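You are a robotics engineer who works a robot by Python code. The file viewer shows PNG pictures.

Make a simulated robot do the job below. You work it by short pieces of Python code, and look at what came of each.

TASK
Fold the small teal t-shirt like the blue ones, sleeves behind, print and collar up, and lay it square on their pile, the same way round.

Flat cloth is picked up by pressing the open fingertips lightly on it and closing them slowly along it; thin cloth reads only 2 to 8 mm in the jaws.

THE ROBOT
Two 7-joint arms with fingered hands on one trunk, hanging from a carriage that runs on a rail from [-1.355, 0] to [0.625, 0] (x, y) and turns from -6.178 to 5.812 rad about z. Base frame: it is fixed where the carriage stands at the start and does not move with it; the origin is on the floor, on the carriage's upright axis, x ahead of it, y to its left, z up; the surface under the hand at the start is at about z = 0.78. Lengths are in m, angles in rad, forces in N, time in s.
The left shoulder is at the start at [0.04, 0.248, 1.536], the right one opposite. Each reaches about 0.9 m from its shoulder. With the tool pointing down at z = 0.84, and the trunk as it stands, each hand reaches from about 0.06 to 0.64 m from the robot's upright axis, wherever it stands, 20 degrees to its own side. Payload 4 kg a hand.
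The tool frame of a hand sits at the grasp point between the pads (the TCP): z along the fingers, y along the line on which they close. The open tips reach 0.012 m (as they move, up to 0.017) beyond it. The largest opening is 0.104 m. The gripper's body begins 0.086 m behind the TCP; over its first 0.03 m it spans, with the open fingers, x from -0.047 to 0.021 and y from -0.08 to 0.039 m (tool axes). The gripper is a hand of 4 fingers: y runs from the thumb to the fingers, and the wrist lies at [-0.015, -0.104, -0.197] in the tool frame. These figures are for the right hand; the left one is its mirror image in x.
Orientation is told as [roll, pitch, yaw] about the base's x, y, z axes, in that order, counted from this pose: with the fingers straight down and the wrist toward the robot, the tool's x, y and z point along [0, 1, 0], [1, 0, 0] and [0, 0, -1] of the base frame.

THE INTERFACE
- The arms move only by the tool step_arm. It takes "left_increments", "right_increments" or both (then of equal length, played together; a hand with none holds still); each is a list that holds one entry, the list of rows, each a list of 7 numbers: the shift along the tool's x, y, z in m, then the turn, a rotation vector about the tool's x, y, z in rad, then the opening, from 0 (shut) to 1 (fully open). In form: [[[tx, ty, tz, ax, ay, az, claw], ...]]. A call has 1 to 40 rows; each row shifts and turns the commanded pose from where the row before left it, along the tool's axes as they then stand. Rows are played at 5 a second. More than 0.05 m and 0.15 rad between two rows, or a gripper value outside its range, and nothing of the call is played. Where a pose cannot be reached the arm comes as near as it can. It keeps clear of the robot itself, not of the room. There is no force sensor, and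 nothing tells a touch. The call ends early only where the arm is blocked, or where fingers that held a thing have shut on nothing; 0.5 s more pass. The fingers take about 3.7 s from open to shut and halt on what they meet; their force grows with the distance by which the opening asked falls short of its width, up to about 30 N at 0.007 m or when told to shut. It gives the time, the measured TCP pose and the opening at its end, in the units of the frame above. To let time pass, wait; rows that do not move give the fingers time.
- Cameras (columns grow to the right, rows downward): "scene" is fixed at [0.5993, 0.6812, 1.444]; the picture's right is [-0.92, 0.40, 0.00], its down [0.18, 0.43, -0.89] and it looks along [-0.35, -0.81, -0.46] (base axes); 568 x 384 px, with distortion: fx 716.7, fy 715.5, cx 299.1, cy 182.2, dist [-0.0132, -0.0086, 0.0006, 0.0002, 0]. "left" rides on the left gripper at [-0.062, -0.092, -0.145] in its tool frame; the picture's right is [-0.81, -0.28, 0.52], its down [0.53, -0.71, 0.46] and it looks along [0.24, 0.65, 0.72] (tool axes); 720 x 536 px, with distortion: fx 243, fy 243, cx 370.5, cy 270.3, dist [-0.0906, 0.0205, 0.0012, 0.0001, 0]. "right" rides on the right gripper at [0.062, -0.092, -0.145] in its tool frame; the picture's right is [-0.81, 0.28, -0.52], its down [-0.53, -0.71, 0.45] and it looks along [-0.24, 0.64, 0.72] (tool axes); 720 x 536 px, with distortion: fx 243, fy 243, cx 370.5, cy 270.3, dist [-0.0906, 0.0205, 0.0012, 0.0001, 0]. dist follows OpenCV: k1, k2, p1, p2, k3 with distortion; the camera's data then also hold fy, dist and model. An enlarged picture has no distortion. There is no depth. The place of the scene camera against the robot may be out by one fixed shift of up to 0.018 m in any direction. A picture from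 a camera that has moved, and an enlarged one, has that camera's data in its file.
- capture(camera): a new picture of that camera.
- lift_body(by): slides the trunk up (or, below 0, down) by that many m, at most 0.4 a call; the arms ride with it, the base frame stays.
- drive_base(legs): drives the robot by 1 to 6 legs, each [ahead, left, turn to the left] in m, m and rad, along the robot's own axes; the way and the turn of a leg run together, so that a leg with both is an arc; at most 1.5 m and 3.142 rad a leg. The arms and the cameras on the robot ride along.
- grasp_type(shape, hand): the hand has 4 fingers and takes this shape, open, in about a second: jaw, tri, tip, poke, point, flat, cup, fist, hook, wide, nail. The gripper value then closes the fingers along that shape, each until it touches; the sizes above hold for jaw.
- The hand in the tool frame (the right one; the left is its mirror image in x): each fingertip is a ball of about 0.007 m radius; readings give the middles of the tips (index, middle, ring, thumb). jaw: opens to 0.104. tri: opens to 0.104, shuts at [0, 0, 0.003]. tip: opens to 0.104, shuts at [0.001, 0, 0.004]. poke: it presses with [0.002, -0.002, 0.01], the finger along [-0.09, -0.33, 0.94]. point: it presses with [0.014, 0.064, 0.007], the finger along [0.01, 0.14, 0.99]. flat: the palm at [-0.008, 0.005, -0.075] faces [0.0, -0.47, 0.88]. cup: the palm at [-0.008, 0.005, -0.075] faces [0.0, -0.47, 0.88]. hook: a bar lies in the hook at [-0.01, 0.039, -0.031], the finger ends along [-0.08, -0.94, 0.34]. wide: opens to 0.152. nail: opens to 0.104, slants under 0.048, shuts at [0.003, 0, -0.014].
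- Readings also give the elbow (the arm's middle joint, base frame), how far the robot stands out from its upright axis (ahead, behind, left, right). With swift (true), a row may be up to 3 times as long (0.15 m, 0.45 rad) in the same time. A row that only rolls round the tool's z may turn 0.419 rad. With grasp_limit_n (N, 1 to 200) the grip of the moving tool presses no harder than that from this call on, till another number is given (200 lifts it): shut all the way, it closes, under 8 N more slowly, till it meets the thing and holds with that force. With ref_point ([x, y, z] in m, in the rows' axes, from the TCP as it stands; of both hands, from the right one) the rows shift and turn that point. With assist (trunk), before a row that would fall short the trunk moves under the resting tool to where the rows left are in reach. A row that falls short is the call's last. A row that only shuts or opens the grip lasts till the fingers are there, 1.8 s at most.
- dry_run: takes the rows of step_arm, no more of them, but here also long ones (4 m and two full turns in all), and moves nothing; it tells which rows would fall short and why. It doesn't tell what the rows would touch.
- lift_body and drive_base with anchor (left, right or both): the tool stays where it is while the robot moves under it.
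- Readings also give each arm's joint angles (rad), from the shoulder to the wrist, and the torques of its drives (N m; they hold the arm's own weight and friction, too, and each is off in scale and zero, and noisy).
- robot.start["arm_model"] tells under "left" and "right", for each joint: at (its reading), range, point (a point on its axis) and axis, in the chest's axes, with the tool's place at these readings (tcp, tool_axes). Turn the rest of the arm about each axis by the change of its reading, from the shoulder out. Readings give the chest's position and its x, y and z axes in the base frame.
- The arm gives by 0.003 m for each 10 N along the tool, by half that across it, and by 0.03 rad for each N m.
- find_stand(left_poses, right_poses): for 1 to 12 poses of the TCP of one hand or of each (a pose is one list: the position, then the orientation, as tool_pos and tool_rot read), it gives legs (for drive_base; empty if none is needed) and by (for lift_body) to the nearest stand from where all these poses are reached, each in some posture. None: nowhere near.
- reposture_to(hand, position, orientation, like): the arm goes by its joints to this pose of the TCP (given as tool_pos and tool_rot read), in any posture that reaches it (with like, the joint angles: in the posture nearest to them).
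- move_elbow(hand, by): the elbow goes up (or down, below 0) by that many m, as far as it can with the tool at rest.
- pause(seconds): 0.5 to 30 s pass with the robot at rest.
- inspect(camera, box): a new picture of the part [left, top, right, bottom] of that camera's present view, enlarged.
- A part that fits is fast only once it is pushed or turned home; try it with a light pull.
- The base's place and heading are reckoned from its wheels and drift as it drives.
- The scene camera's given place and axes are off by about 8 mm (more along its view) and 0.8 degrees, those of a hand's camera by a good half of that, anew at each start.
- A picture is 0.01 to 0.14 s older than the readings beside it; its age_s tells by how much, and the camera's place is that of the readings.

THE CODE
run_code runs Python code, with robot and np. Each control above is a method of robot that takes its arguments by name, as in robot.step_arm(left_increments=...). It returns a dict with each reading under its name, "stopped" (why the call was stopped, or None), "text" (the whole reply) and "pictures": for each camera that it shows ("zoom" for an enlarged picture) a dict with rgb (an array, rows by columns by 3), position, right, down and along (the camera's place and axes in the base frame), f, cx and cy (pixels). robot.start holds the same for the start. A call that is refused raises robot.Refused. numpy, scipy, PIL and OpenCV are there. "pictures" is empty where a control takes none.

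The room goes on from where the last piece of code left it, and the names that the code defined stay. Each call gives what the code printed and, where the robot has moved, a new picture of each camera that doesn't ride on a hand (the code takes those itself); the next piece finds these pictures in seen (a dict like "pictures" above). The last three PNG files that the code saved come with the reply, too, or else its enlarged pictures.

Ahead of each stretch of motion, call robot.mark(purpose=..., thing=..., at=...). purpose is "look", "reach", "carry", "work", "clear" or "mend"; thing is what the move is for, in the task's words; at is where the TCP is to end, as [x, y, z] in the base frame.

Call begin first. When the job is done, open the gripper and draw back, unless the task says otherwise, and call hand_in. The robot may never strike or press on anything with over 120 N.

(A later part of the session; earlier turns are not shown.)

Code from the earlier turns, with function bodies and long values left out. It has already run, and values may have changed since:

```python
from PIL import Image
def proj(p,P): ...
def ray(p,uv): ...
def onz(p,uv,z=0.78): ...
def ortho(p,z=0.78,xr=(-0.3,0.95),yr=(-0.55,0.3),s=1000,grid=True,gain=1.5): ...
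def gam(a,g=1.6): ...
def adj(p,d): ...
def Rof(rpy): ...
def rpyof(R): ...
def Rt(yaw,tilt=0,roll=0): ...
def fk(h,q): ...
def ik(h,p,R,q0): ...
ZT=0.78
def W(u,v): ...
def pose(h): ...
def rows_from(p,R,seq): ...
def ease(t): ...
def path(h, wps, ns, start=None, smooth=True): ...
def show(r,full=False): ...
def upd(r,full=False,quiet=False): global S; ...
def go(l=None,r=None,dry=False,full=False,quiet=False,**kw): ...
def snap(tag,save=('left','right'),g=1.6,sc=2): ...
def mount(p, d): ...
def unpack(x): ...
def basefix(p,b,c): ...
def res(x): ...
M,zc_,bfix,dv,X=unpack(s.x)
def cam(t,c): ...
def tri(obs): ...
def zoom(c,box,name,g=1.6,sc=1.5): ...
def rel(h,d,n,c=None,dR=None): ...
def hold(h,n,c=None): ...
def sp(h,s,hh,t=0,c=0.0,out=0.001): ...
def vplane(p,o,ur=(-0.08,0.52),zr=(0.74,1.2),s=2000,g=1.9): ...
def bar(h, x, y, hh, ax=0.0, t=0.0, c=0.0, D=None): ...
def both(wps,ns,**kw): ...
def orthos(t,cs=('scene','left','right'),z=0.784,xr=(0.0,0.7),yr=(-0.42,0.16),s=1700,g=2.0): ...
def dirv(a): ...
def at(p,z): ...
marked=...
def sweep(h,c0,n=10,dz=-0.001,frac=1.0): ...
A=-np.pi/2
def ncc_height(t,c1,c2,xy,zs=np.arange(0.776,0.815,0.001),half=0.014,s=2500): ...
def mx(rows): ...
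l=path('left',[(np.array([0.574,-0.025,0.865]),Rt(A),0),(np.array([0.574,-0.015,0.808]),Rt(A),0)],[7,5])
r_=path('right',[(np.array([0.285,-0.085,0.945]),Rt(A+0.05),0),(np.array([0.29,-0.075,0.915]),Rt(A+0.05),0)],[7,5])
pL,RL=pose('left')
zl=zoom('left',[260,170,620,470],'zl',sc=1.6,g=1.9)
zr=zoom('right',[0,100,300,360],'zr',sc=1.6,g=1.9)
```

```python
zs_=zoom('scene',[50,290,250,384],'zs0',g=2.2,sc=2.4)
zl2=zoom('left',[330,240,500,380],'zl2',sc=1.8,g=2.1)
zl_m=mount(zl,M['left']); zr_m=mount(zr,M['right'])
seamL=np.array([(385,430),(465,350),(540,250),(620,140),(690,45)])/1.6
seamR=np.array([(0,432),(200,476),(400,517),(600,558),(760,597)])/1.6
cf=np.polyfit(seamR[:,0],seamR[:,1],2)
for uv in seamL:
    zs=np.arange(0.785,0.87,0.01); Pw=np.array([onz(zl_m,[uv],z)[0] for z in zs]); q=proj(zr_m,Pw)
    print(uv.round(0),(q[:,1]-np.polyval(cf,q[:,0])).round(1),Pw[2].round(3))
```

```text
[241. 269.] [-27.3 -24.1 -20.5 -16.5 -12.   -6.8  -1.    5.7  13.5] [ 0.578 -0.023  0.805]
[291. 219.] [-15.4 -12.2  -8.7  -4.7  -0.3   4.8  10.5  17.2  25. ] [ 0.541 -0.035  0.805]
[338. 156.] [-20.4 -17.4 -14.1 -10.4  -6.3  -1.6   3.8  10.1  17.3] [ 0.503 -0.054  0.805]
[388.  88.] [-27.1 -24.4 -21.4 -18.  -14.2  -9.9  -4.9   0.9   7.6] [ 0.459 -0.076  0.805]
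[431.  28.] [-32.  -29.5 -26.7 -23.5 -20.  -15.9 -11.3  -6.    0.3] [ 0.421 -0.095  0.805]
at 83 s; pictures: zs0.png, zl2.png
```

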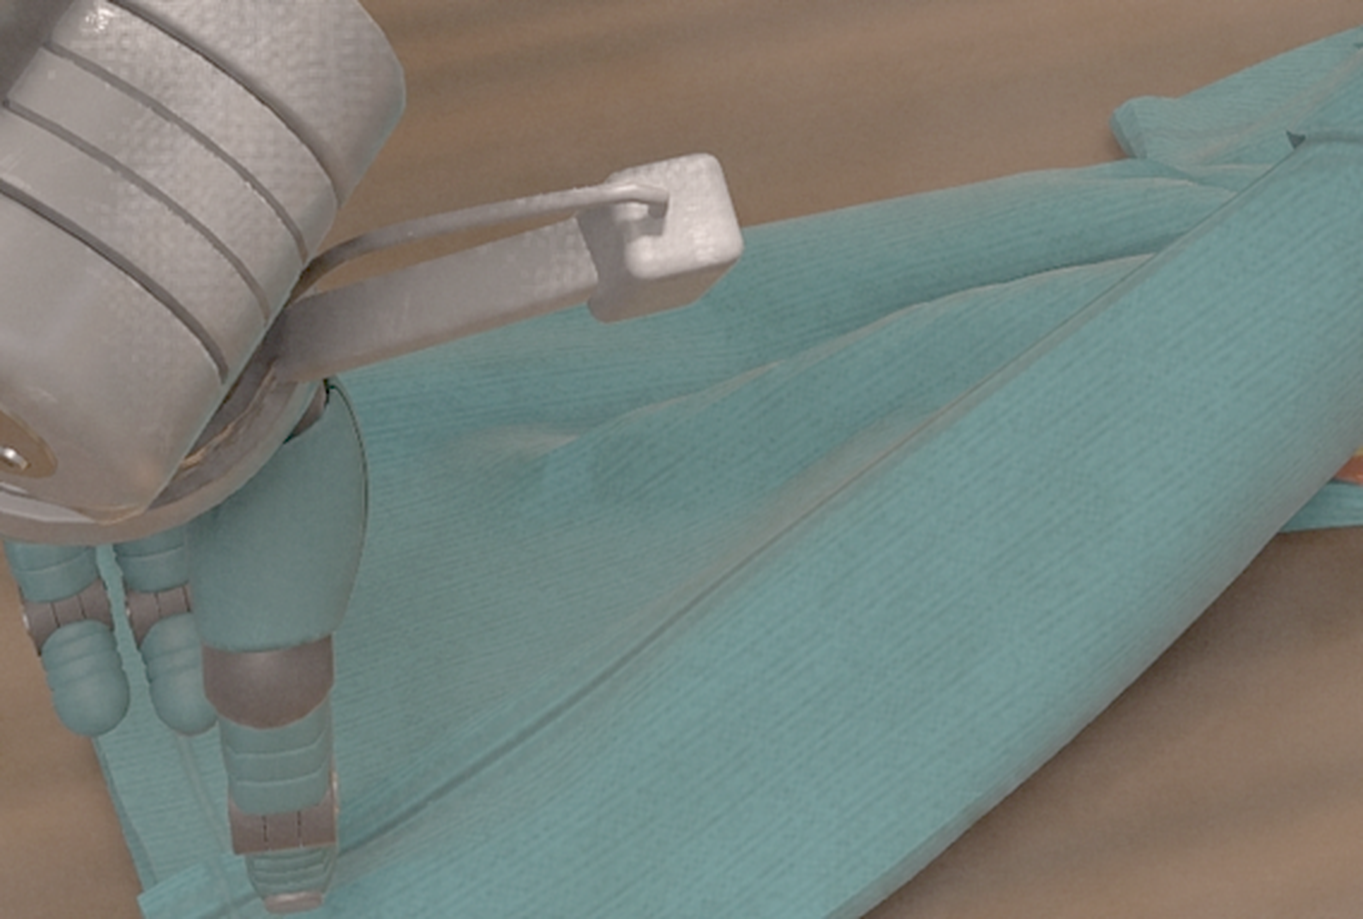

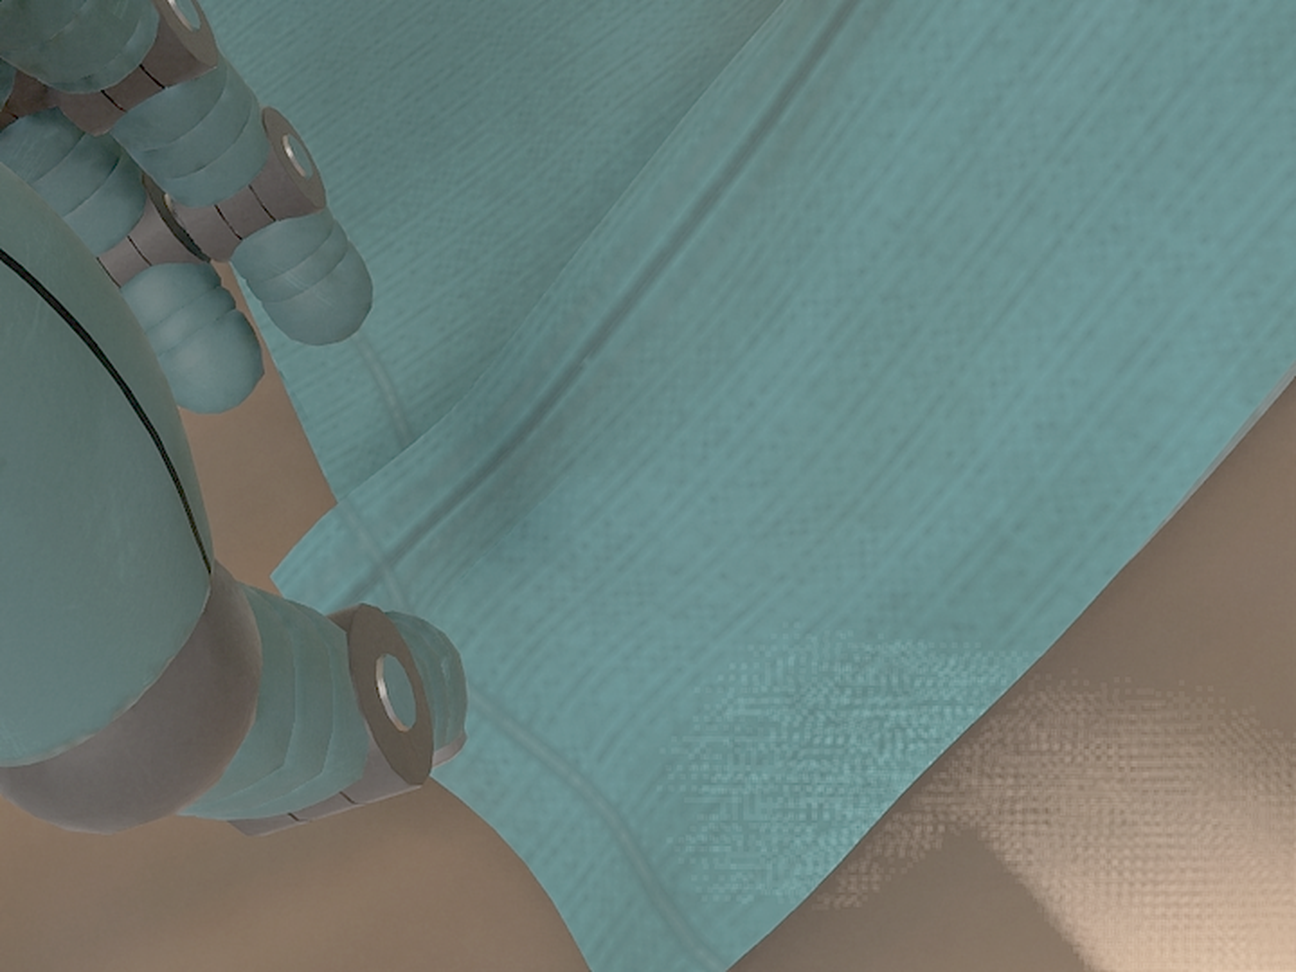

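```python
zs_m=mount(zs_,M['scene']); zl2m=mount(zl2,M['left'])
seamS=np.array([(230,895),(345,848),(560,715),(800,520),(1000,378),(1200,222)])/2.4
for uv in seamL:
    zs=np.arange(0.785,0.88,0.001); Pw=np.array([onz(zl_m,[uv],z)[0] for z in zs]); q=proj(zs_m,Pw)
    e=q[:,1]-np.interp(q[:,0],seamS[:,0],seamS[:,1]); i=np.argmin(abs(e)); print(uv.round(0),Pw[i].round(4),e[[0,i,-1]].round(1))
print(tri([(zs_m,np.array((143,900))/2.4),(zl2m,np.array((272,578))/1.8)]))
```

```text
[241. 269.] [ 0.5777 -0.0223  0.807 ] [ 24.   -0.3 -58.8]
[291. 219.] [ 0.5408 -0.0327  0.808 ] [ 14.8  -0.2 -51.1]
[338. 156.] [ 0.5028 -0.0493  0.811 ] [ 16.1   0.3 -45.8]
[388.  88.] [ 0.4657 -0.0548  0.83  ] [ 28.5  -0.3 -36.5]
[431.  28.] [ 0.435  -0.0661  0.836 ] [ 32.5   0.3 -30.8]
(array([ 0.59293861, -0.03023374,  0.80450942]), [[-0.7, -0.7], [1.4, 0.5]])
at 83 s; pictures: none, as the robot has not moved
```

```python
aL=np.radians(-71); g=np.array([0.536,-0.036,0.806]); Rg=Rt(aL,0.3)
l=path('left',[(g+[0.004,0,0.022],Rt(aL-0.05,0.25),0.3),(g,Rg,0.29)],[5,4]); print(mx(l))
go(l,None,full=True); zl2=zoom('left',[300,220,470,360],'zl2',sc=1.5,g=2.1); zs_=zoom('scene',[50,290,250,384],'zs0',g=2.2,sc=2.0)
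```

```text
(np.float64(0.011), np.float64(0.103))
t 85.2 stopped None base [0.3923, 0.0006, -1.634] chest z 1.627 out [0.25, 0.25, 0.36, 0.38]
left [0.5359, -0.0356, 0.8054] [-0.002, 0.295, -1.245] w 0.0306 elbow [0.6821, 0.0858, 1.3372]
   q [-0.539, 0.161, -0.639, 1.059, -1.033, -0.579, 1.902] 
   tq [-4.32, -2.22, -1.06, 2.61, -0.21, -0.14, 0.03] 
   tips [[-0.006, 0.0232, 0.004], [0.0111, 0.0233, 0.0038], [0.0276, 0.0241, 0.0007], [0.0003, -0.0226, 0.0029]]
right [0.2902, -0.0742, 0.9147] [-0.002, 0.002, -1.524] w 0.0011 elbow [0.1011, 0.1839, 1.38]
   q [-0.773, 0.223, -0.593, 1.518, -1.375, -0.499, 1.569] 
   tq [-7.34, -0.13, -3.37, 6.26, -0.32, 0.12, 0.15] 
   tips [[0.0056, 0.0106, 0.0036], [-0.0102, 0.0057, 0.003], [-0.0282, 0.0018, 0.0003], [0.0013, -0.0009, 0.0008]]
at 86 s; pictures: scene, zl2.png, zs0.png
```

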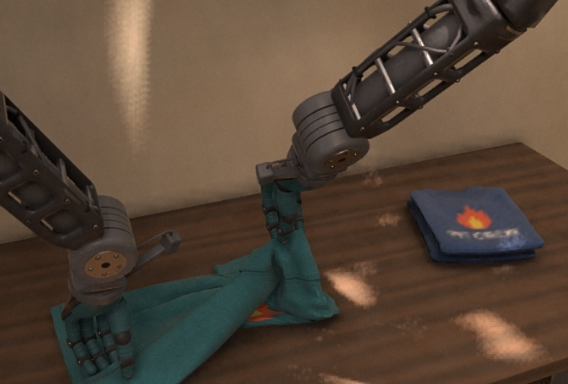

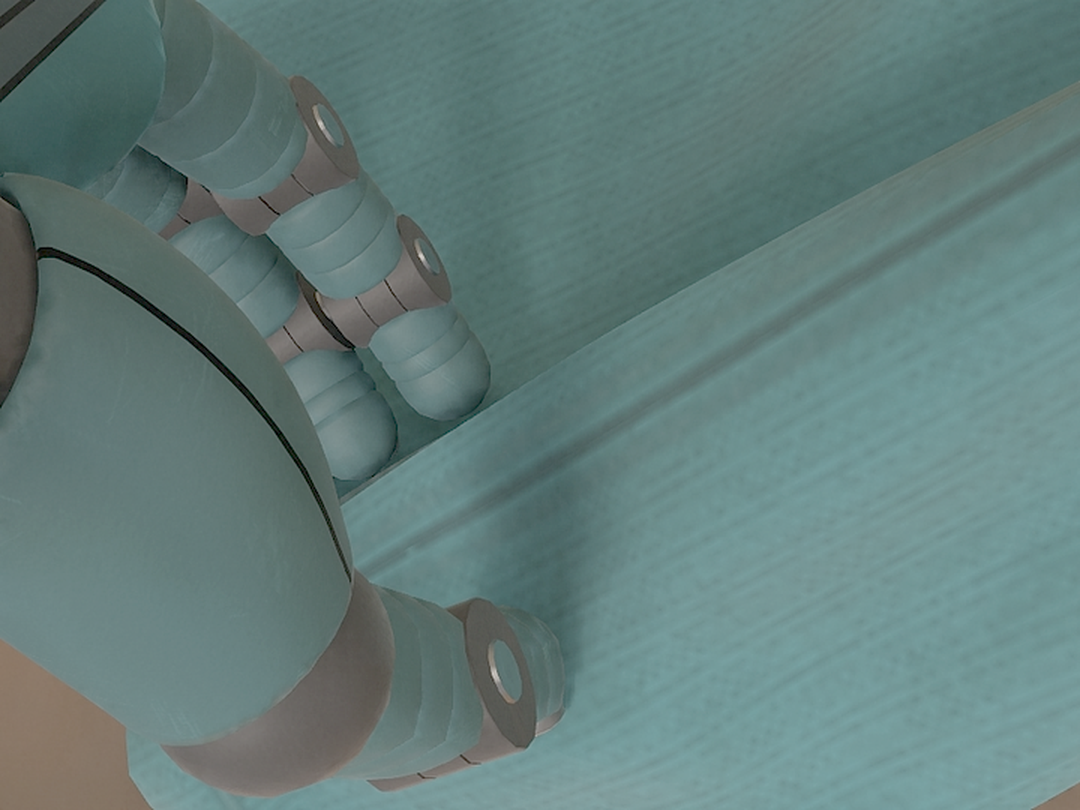

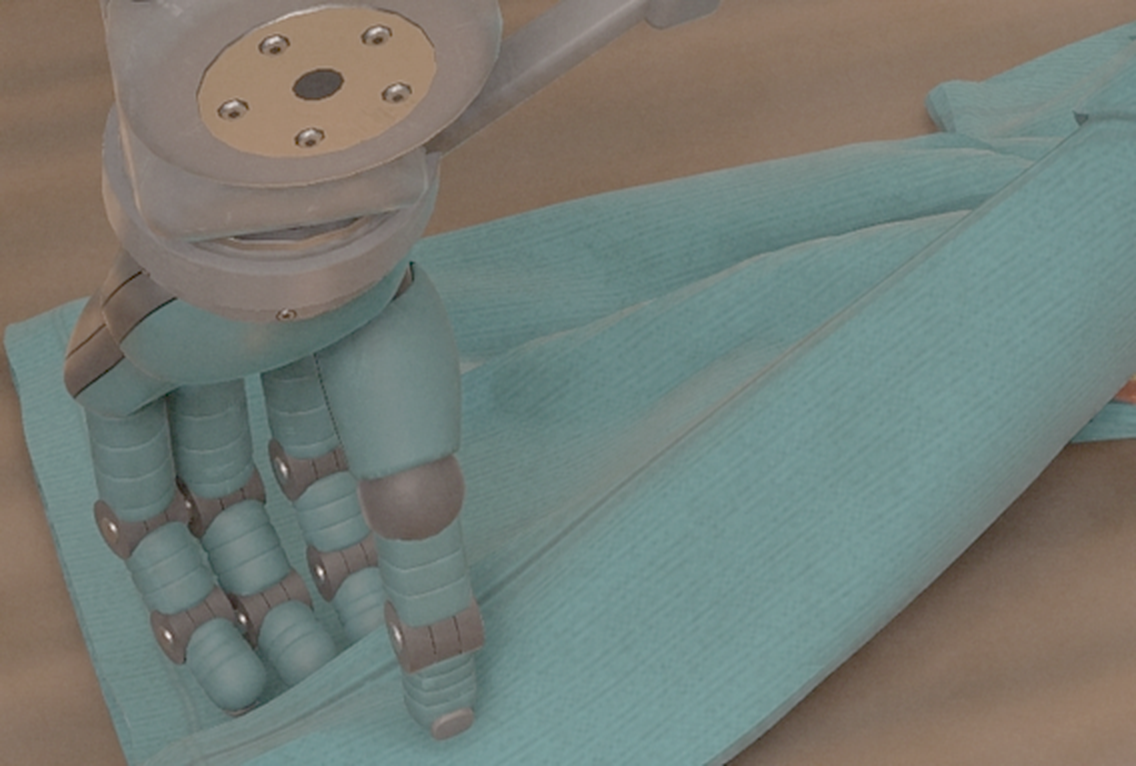

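```python
go(sweep('left',0.29,n=8,dz=-0.002,frac=0),None,full=True)
zl2=zoom('left',[300,220,470,360],'zl2',sc=1.3,g=2.1)
pL,RL=pose('left')
go(path('left',[(pL+[0,-0.005,0.04],Rt(aL-0.05,0.24),0)],[4]),None,full=True)
zl=zoom('left',[260,170,620,470],'zl',sc=1.4,g=1.9); zs_=zoom('scene',[20,250,250,384],'zs0',g=2.2,sc=2.0)
```

```text
t 87.8 stopped None base [0.3923, 0.0006, -1.634] chest z 1.627 out [0.25, 0.25, 0.36, 0.38]
left [0.5357, -0.0363, 0.8037] [-0.002, 0.295, -1.245] w 0.0056 elbow [0.6801, 0.0849, 1.336]
   q [-0.534, 0.157, -0.639, 1.049, -1.037, -0.576, 1.908] 
   tq [-4.46, -1.36, -1.07, 2.41, -0.23, -0.07, 0.05] 
   tips [[-0.0064, 0.0133, 0.0039], [0.0106, 0.0048, 0.0016], [0.0283, 0.0068, 0.001], [-0.0041, 0.0033, -0.0018]]
right [0.2902, -0.0742, 0.9147] [-0.002, 0.002, -1.524] w 0.0011 elbow [0.1011, 0.1839, 1.38]
   q [-0.771, 0.223, -0.593, 1.518, -1.375, -0.499, 1.569] 
   tq [-7.41, -0.42, -3.42, 6.03, -0.29, 0.05, 0.1] 
   tips [[0.0056, 0.0106, 0.0036], [-0.0102, 0.0057, 0.003], [-0.0282, 0.0018, 0.0003], [0.0013, -0.0009, 0.0008]]
t 89.8 stopped None base [0.3923, 0.0006, -1.634] chest z 1.627 out [0.25, 0.25, 0.38, 0.38]
left [0.5358, -0.0406, 0.8435] [0.005, 0.244, -1.283] w 0.0011 elbow [0.7021, 0.1121, 1.3551]
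   q [-0.641, 0.218, -0.639, 1.271, -1.023, -0.656, 1.808] 
   tq [-4.96, -1.04, -1.51, 2.76, -0.46, -0.21, 0.1] 
   tips [[-0.0069, 0.0142, 0.0048], [0.0111, -0.0018, -0.001], [0.0281, 0.0031, 0.0014], [-0.0049, 0.004, -0.0021]]
right [0.2903, -0.0741, 0.9147] [-0.002, 0.004, -1.524] w 0.0011 elbow [0.1011, 0.1839, 1.38]
   q [-0.771, 0.223, -0.593, 1.518, -1.374, -0.497, 1.569] 
   tq [-7.62, -0.64, -3.42, 6.12, -0.38, 0.02, 0.11] 
   tips [[0.0056, 0.0106, 0.0036], [-0.0102, 0.0057, 0.003], [-0.0282, 0.0018, 0.0003], [0.0013, -0.0009, 0.0008]]
at 90 s; pictures: scene, zl2.png, zl.png, zs0.png
```

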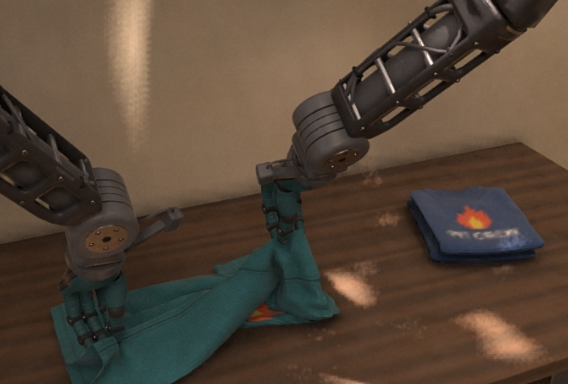

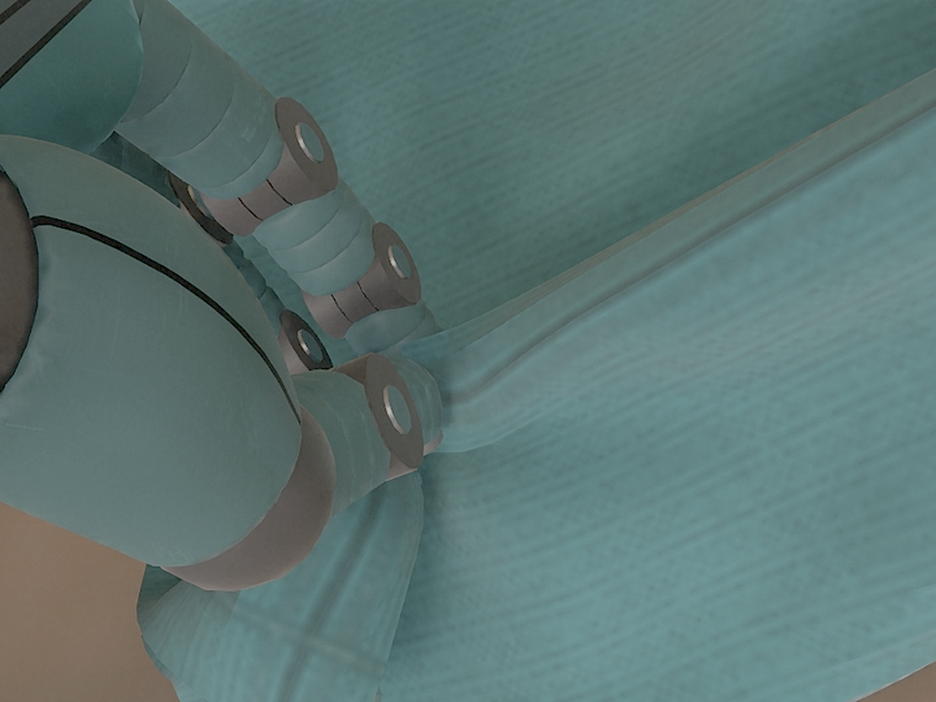

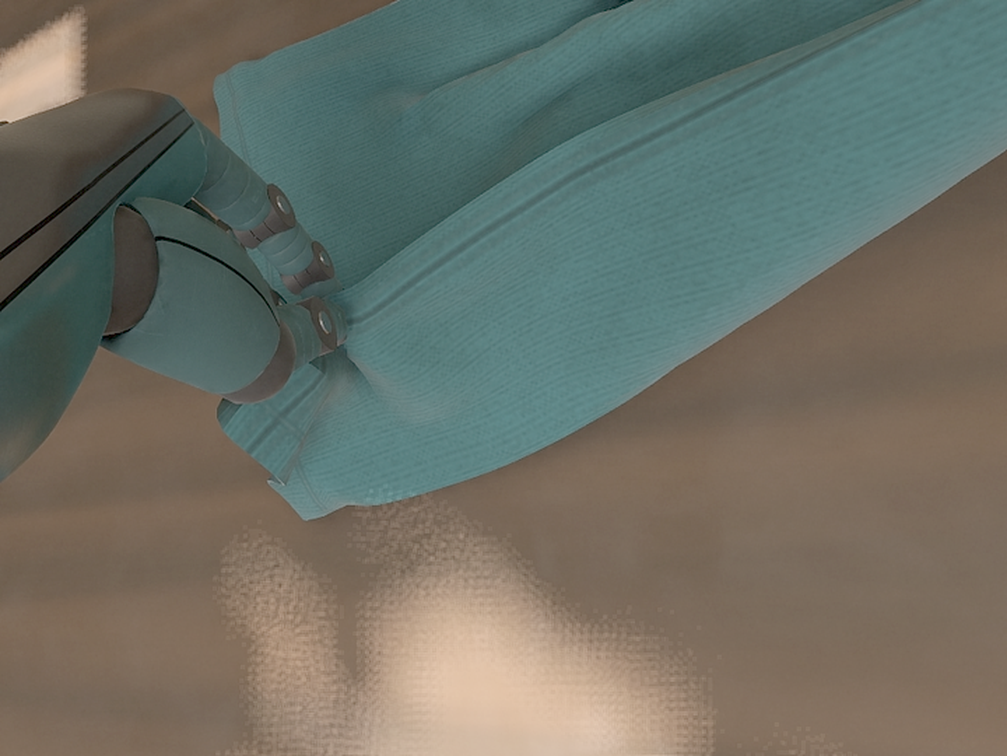

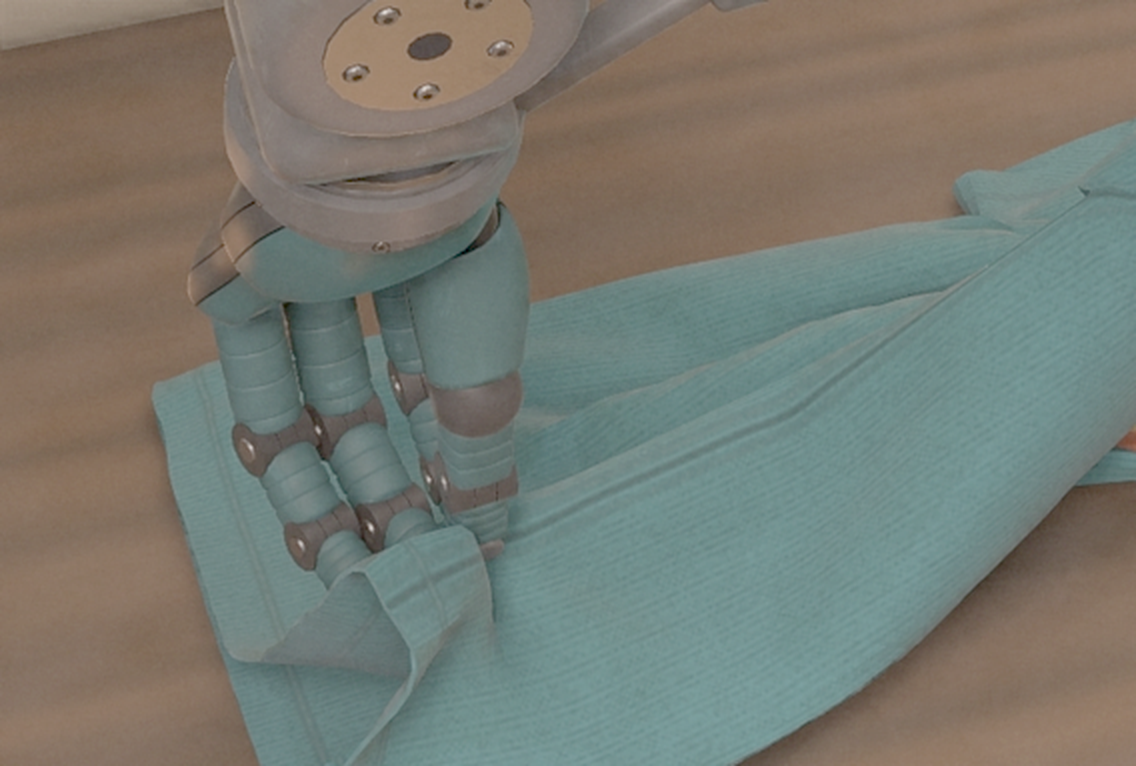

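```python
robot.mark(purpose='mend',thing='teal t-shirt: hang it by sleeve and side seam to untwist it',at=[0.27,-0.31,1.21])
l=path('left',[(np.array([0.542,-0.13,0.98]),Rt(A+0.1,0.08),0),(np.array([0.543,-0.25,1.12]),Rt(A,0),0),(np.array([0.543,-0.31,1.20]),Rt(A,-0.1),0)],[8,8,7])
r_=path('right',[(np.array([0.275,-0.145,1.01]),Rt(A),0),(np.array([0.27,-0.25,1.135]),Rt(A),0),(np.array([0.27,-0.31,1.212]),Rt(A,-0.1),0)],[8,8,7]); print(mx(l),mx(r_))
o=go(l,r_,dry=True)
if 'every row is in reach' in o['text']:
    go(l,r_,full=True); P=snap('p',g=1.9,sc=1.5); zs_=zoom('scene',[0,0,400,300],'zs0',g=2.0,sc=2.2)
```

```text
(np.float64(0.027), np.float64(0.042)) (np.float64(0.022), np.float64(0.021))
every row is in reach
left fingertips at the last pose, as now bent (base frame): [[0.536, -0.325, 1.196], [0.554, -0.309, 1.201], [0.571, -0.315, 1.199], [0.538, -0.314, 1.202]]
right fingertips at the last pose, as now bent (base frame): [[0.275, -0.321, 1.209], [0.258, -0.317, 1.209], [0.241, -0.312, 1.212], [0.27, -0.31, 1.211]]
t 95.2 stopped None base [0.3923, 0.0006, -1.634] chest z 1.6268 out [0.36, 0.16, 0.51, 0.41]
left [0.5428, -0.3107, 1.1999] [-0.005, -0.101, -1.571] w 0.0011 elbow [0.8252, 0.0449, 1.3788]
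   q [-0.525, 0.634, -0.531, 2.457, -0.396, -1.199, 0.953] 
   tq [-0.37, 5.18, 2.07, 5.96, -0.66, 0.7, 0.11] 
   tips [[-0.0069, 0.0142, 0.0048], [0.0111, -0.0018, -0.001], [0.0281, 0.0031, 0.0014], [-0.0049, 0.004, -0.0021]]
right [0.2692, -0.3109, 1.2117] [0.004, -0.098, -1.571] w 0.0011 elbow [0.061, 0.102, 1.338]
   q [-0.476, 0.332, -0.572, 2.403, -0.415, -1.204, 0.611] 
   tq [-0.39, 0.48, -0.85, 9.21, -0.47, 0.76, 0.17] 
   tips [[0.0056, 0.0106, 0.0036], [-0.0102, 0.0057, 0.003], [-0.0282, 0.0018, 0.0003], [0.0013, -0.0009, 0.0008]]
at 96 s; pictures: scene, p_left.png, p_right.png, zs0.png
```

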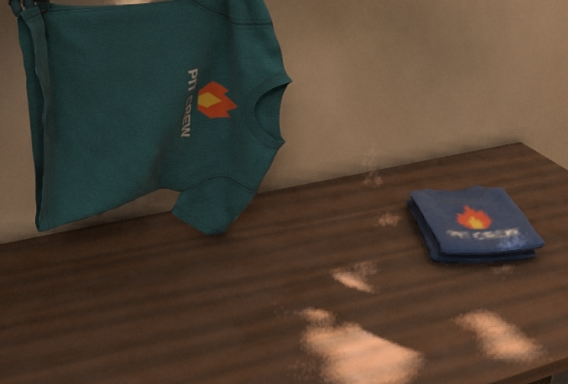

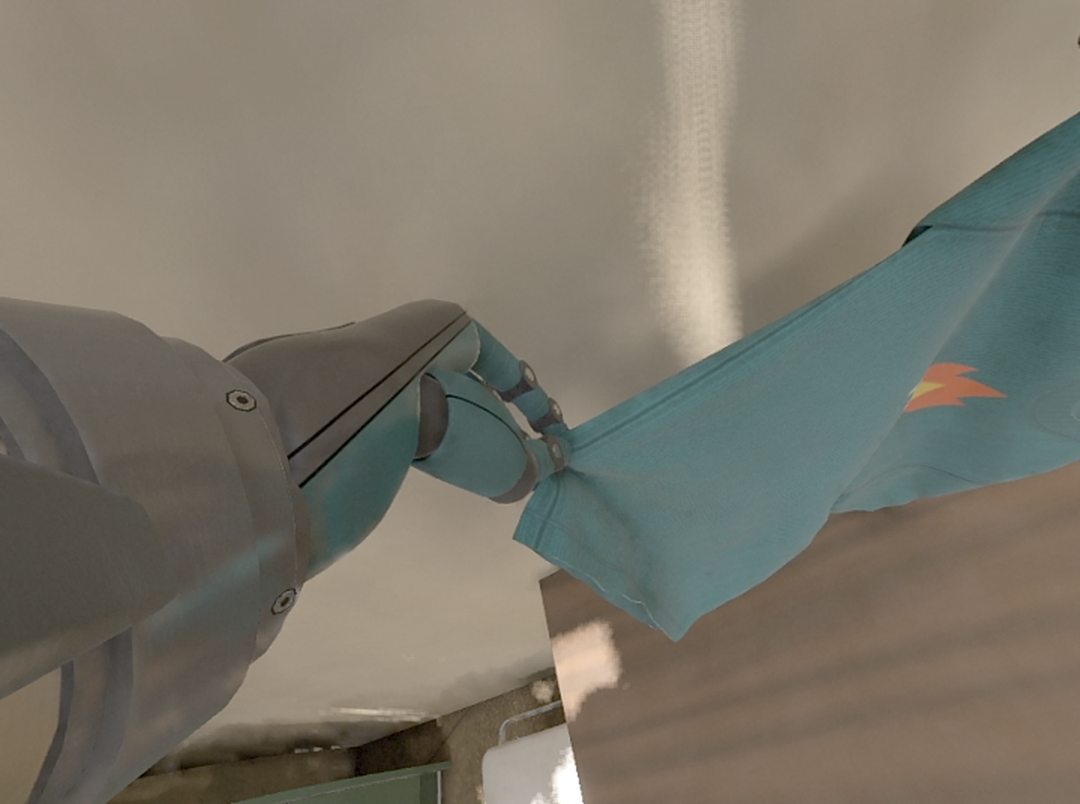

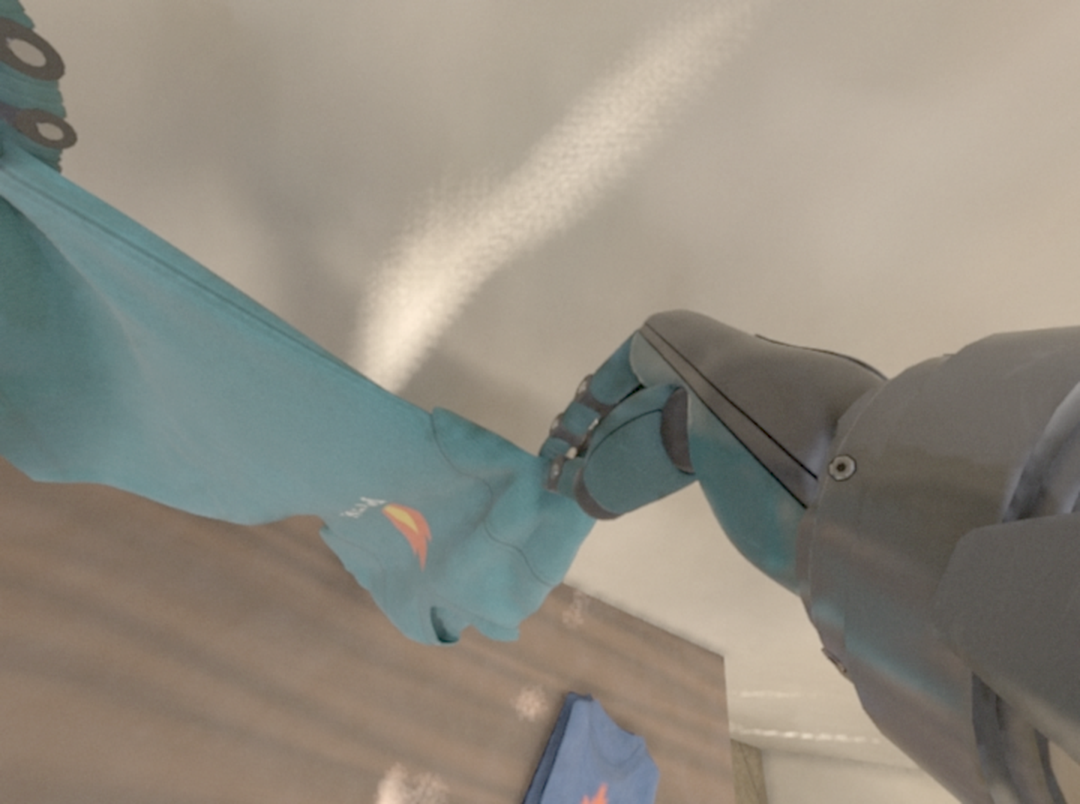

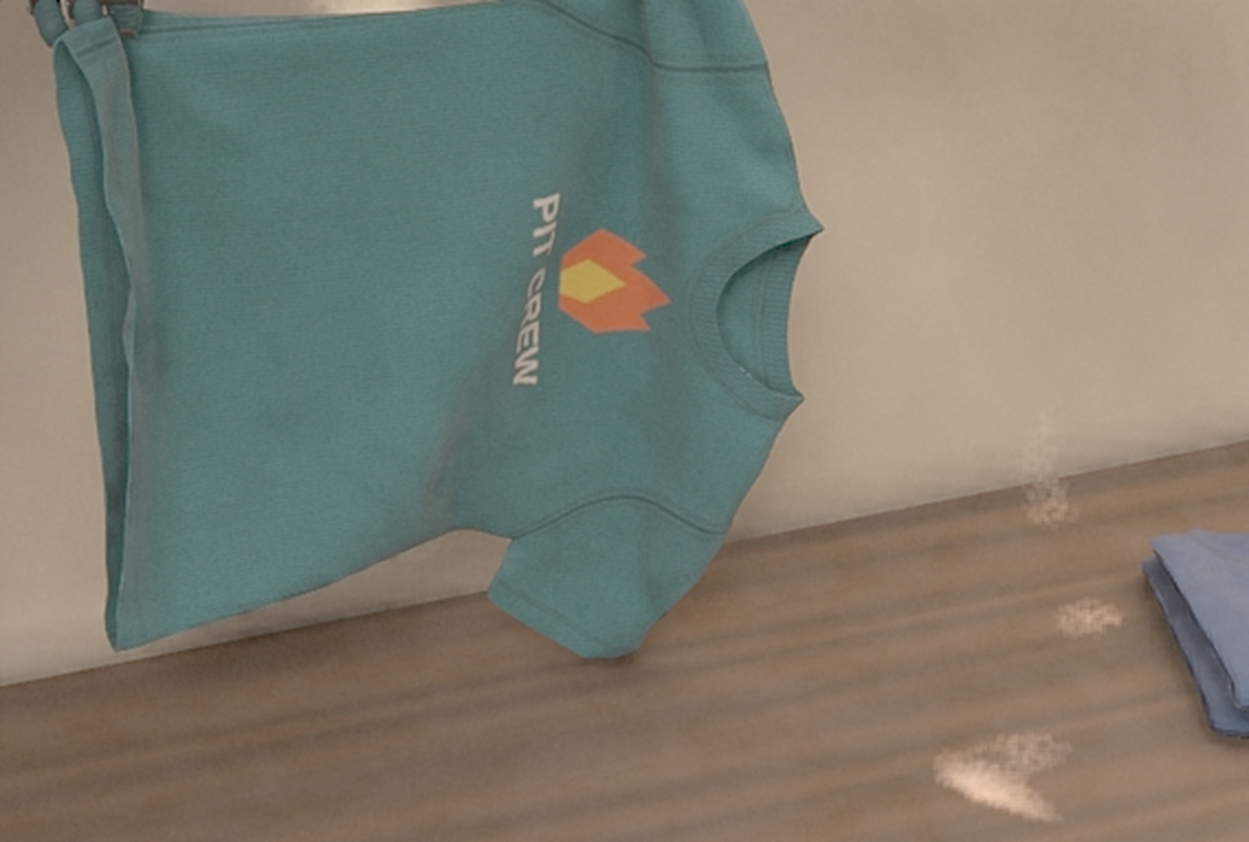

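```python
eu=np.array([1.,0]); ev=np.array([0,1.])
o=np.array([0.15,-0.311,0])
Image.fromarray(vplane(mount(zs_,M['scene']),o,ur=(-0.05,0.5),zr=(0.74,1.24))).save('vp.png')
zl=zoom('left',[300,230,560,450],'zl',sc=1.5,g=2.0)
lm=cam('p','left'); sm=mount(zs_,M['scene']); rm=cam('p','right')
print('hem corner 2',tri([(sm,np.array((117,650))/2.2),(lm,np.array((677,640))/1.5)]))
print('hem corner 1',tri([(sm,np.array((60,40))/2.2),(lm,np.array((513,538))/1.5)]))
print('flame tip',tri([(sm,np.array((670,300))/2.2),(lm,np.array((1005,397))/1.5),(rm,np.array((423,570))/1.5)]))
print('neck1',tri([(sm,np.array((823,230))/2.2),(rm,np.array((517,640))/1.5)]))
print('sleeve2 low',tri([(sm,np.array((489,595))/2.2),(rm,np.array((321,532))/1.5)]))
```

```text
hem corner 2 (array([ 0.59287941, -0.27103966,  0.88571401]), [[0.3, -0.0], [-0.2, 0.0]])
hem corner 1 (array([ 0.56815881, -0.28542747,  1.19952537]), [[-0.1, -0.2], [0.2, -0.0]])
flame tip (array([ 0.2758302 , -0.29827971,  1.02276288]), [[-0.2, -0.1], [-1.2, -0.5], [-0.1, 1.0]])
neck1 (array([ 0.19498244, -0.27023121,  1.06208909]), [[0.2, -0.2], [-0.2, -0.1]])
sleeve2 low (array([ 0.38001019, -0.3416587 ,  0.83282996]), [[1.2, 0.0], [-0.5, -0.6]])
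at 96 s; pictures: vp.png, zl.png
```

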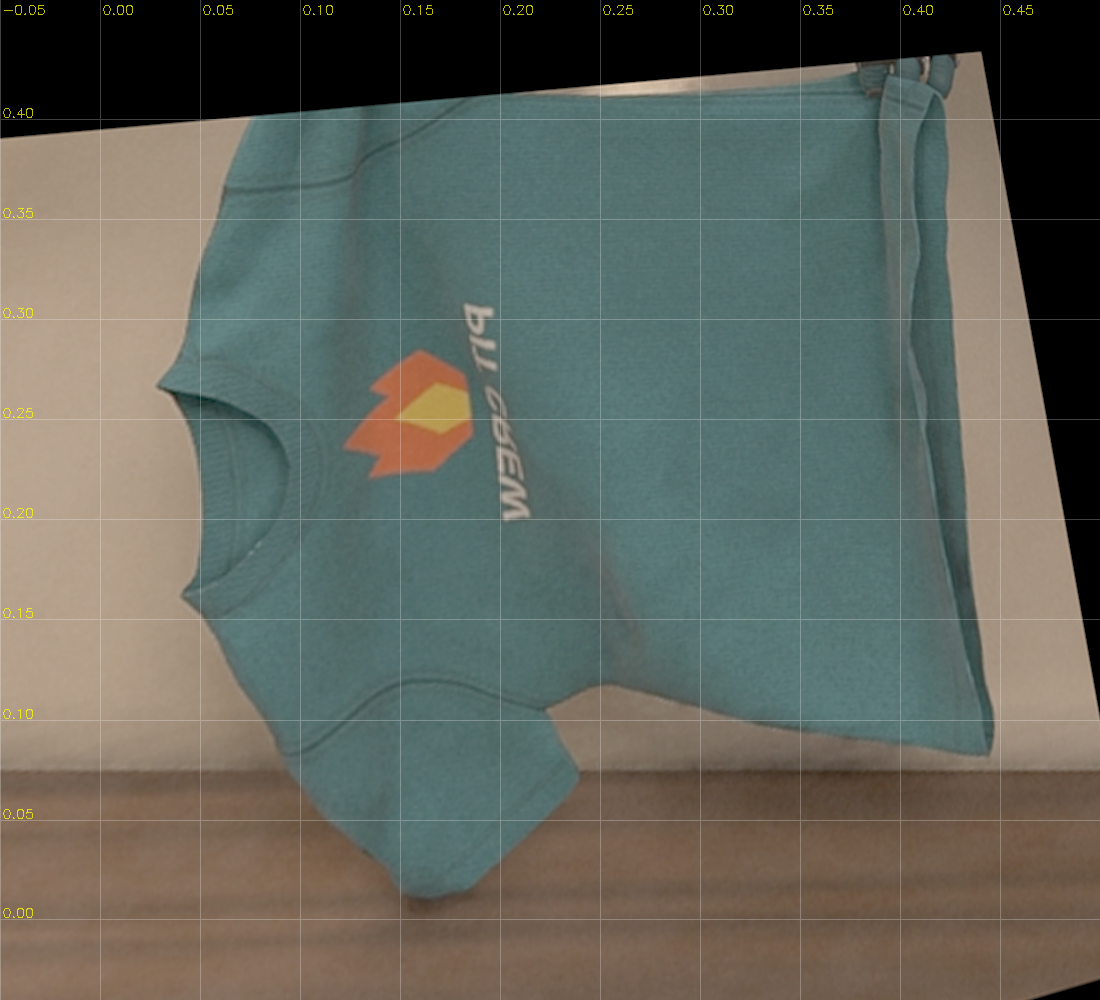

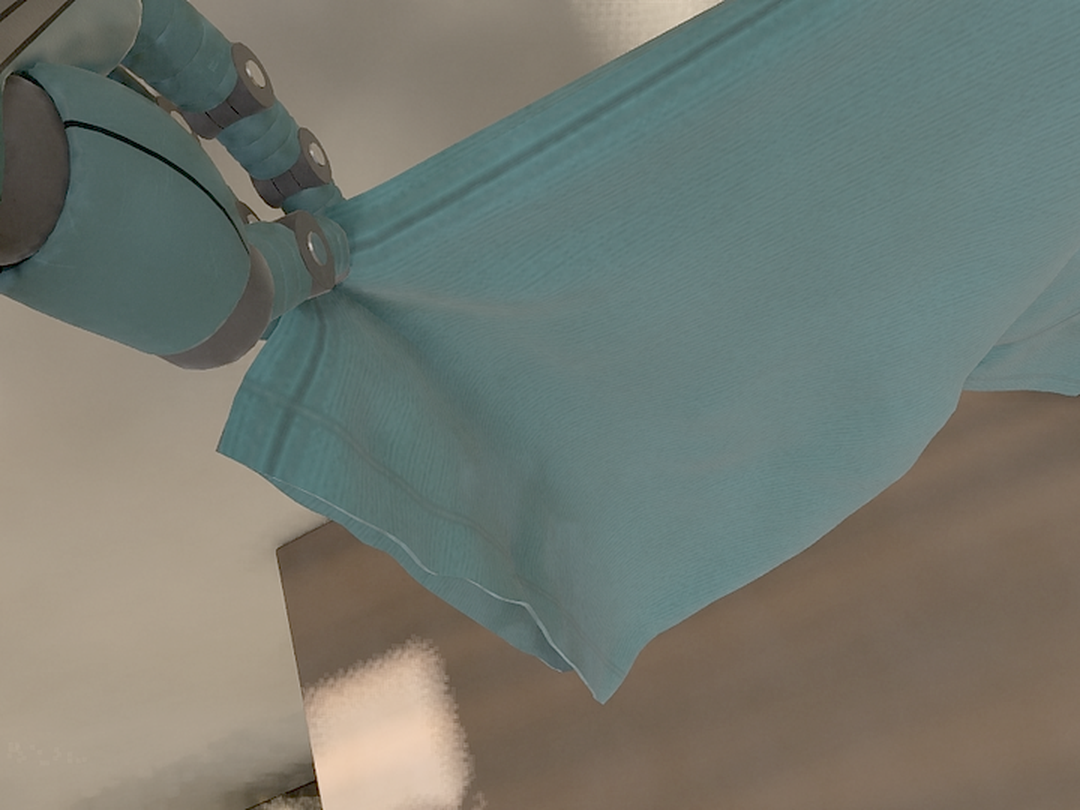

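```python
def hp(x,y,h,yaw=A,t=0.0,c=0.0): return (np.array([x,y,ZT+h]),Rt(yaw,t),c)
ns=[7,6,6,6]
l=path('left',[hp(.546,-.21,.36,A-.25,0),hp(.553,-.10,.265,A-.3,.1),hp(.56,0,.17,A-.25,.15),hp(.563,.062,.108,A-.15,.2)],ns)
r_=path('right',[hp(.272,-.21,.385,A,0),hp(.28,-.10,.30,A,.15),hp(.288,0,.215,A,.2),hp(.291,.062,.165,A,.2)],ns); print(mx(l),mx(r_))
o=go(l,r_,dry=True)
if 'every row is in reach' in o['text']:
    robot.mark(purpose='work',thing='teal t-shirt: lay it face down and fold the first side and sleeve onto its back',at=[0.29,-0.07,0.81])
    go(l,r_,full=True); P=snap('q',save=()); orthos('q',xr=(0.05,0.7),yr=(-0.36,0.16),s=1800)
```

```text
(np.float64(0.026), np.float64(0.053)) (np.float64(0.025), np.float64(0.03))
every row is in reach
left fingertips at the last pose, as now bent (base frame): [[0.556, 0.051, 0.881], [0.576, 0.062, 0.89], [0.592, 0.054, 0.887], [0.559, 0.059, 0.889]]
right fingertips at the last pose, as now bent (base frame): [[0.296, 0.053, 0.938], [0.279, 0.057, 0.94], [0.262, 0.06, 0.944], [0.291, 0.063, 0.944]]
t 101.6 stopped None base [0.3923, 0.0006, -1.634] chest z 1.6277 out [0.25, 0.28, 0.44, 0.42]
left [0.5647, 0.0625, 0.8884] [0.003, 0.201, -1.723] w 0.0009 elbow [0.758, 0.1549, 1.41]
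   q [-0.864, 0.391, -0.695, 1.4, -1.412, -0.552, 1.859] 
   tq [-8.76, 2.1, -1.92, 2.58, -0.21, -0.18, 0.04] 
   tips [[-0.0081, 0.0141, 0.0051], [0.0111, -0.0018, -0.001], [0.0281, 0.0031, 0.0014], [-0.0055, 0.0047, -0.0019]]
right [0.2902, 0.0612, 0.9441] [0.002, 0.193, -1.569] w 0.0011 elbow [0.0649, 0.2191, 1.4251]
   q [-0.941, 0.354, -0.728, 1.621, -1.246, -0.667, 1.588] 
   tq [-11.51, 0.75, -4.41, 5.58, -0.23, 0.04, 0.06] 
   tips [[0.0056, 0.0106, 0.0036], [-0.0102, 0.0057, 0.003], [-0.0282, 0.0018, 0.0003], [0.0013, -0.0009, 0.0008]]
at 102 s; pictures: scene, o_q_scene.png, o_q_left.png, o_q_right.png
```

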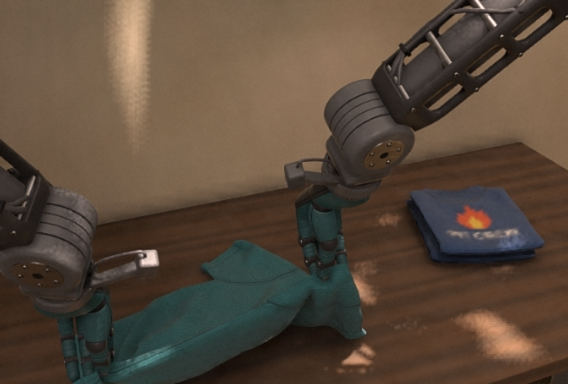

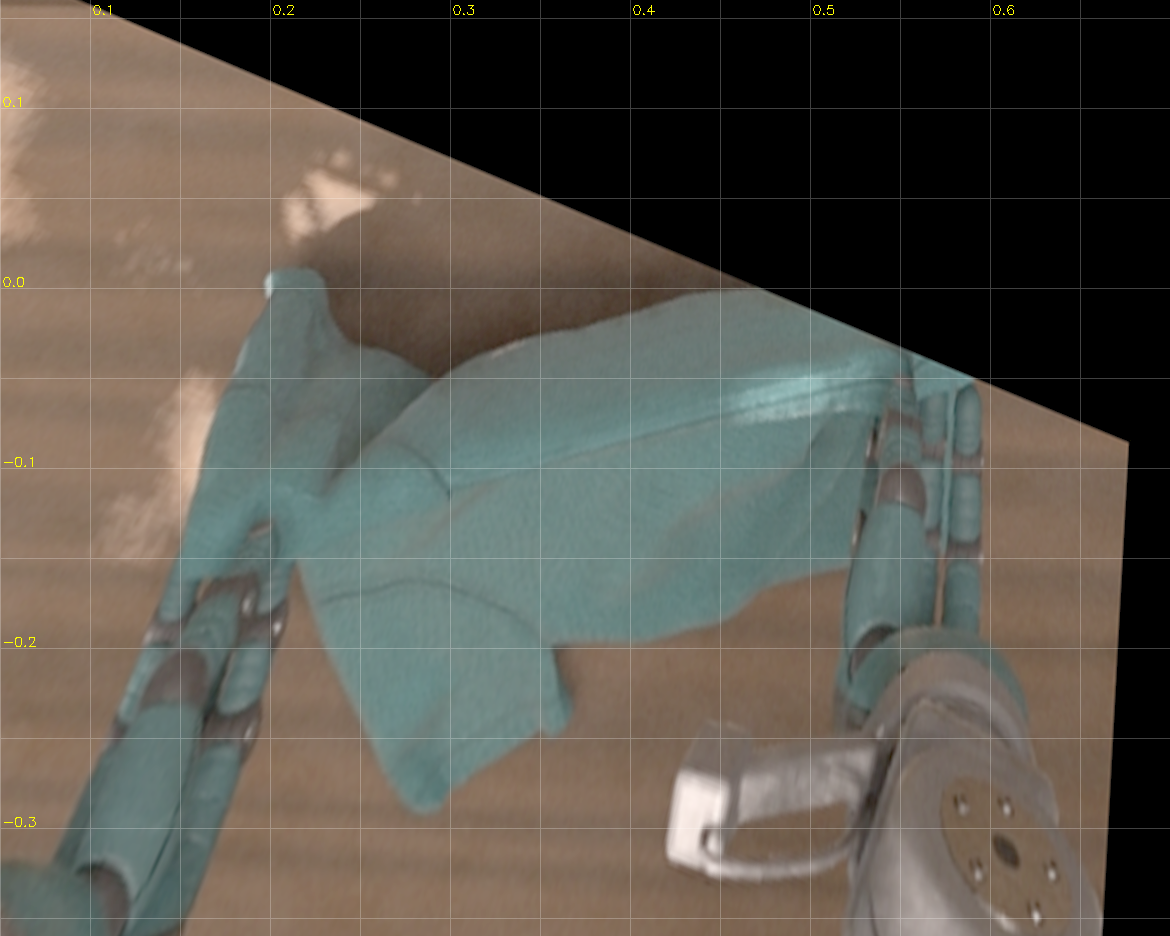

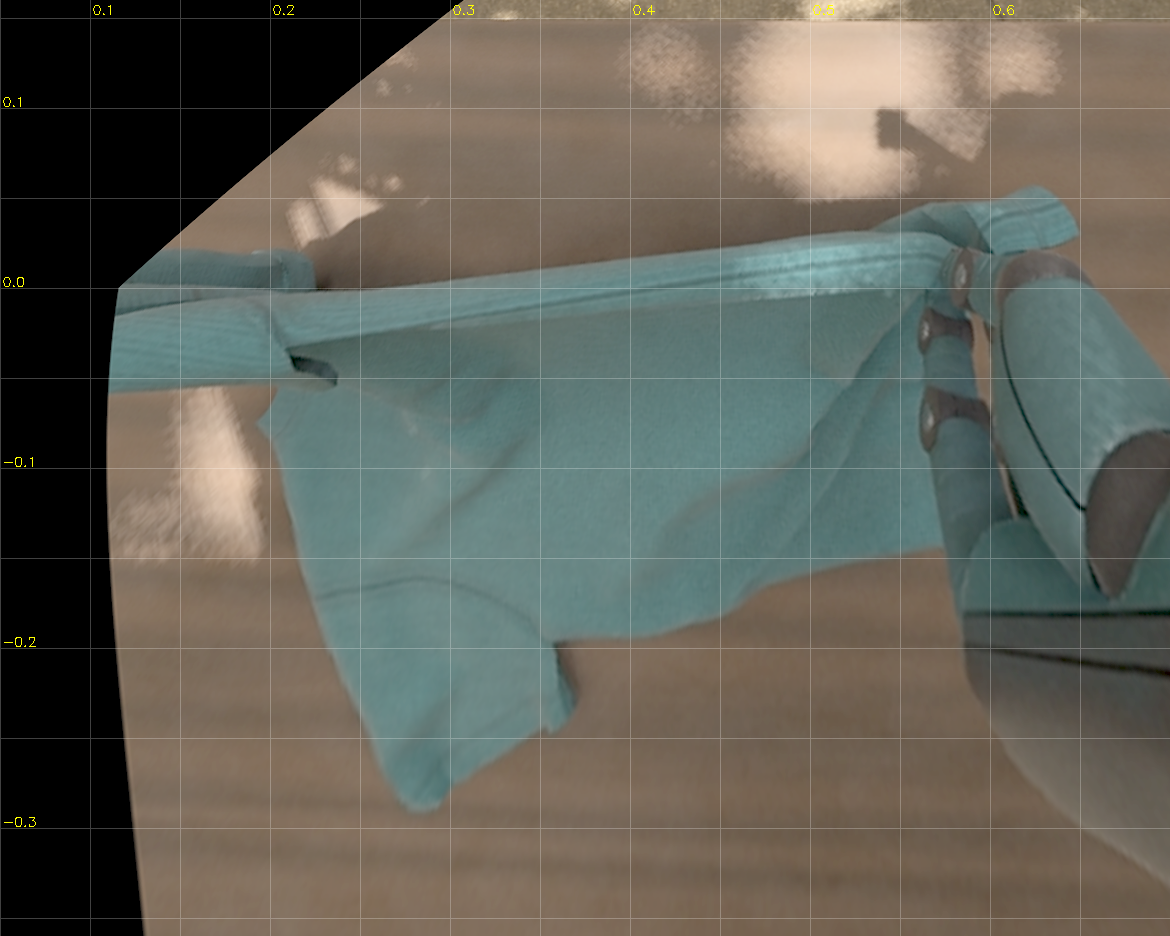

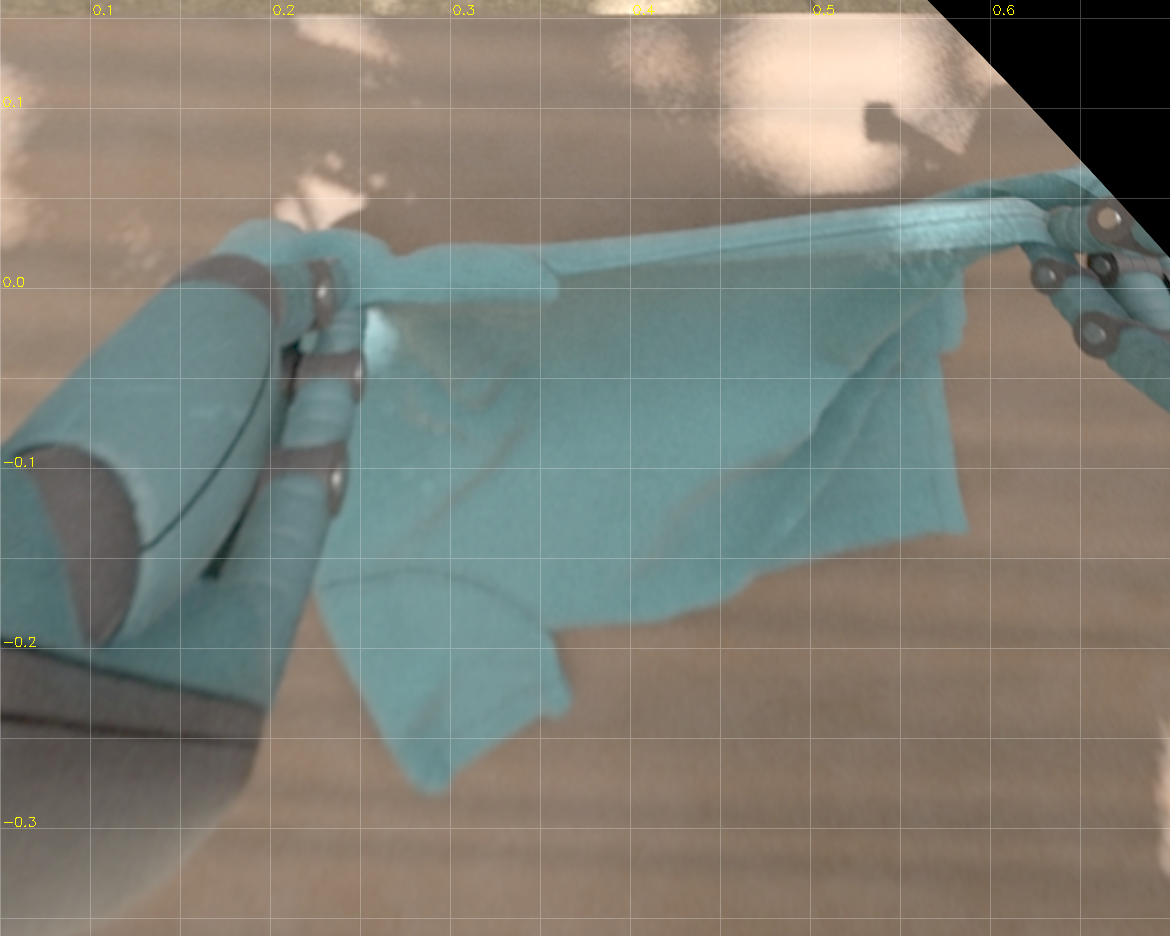

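```python
zr=zoom('right',[40,60,400,400],'zr',sc=2.0,g=2.0); zl=zoom('left',[300,60,720,400],'zl',sc=1.9,g=2.0); zs_=zoom('scene',[50,220,400,384],'zs0',g=2.2,sc=2.3)
```

```text
at 102 s; pictures: zr.png, zl.png, zs0.png
```

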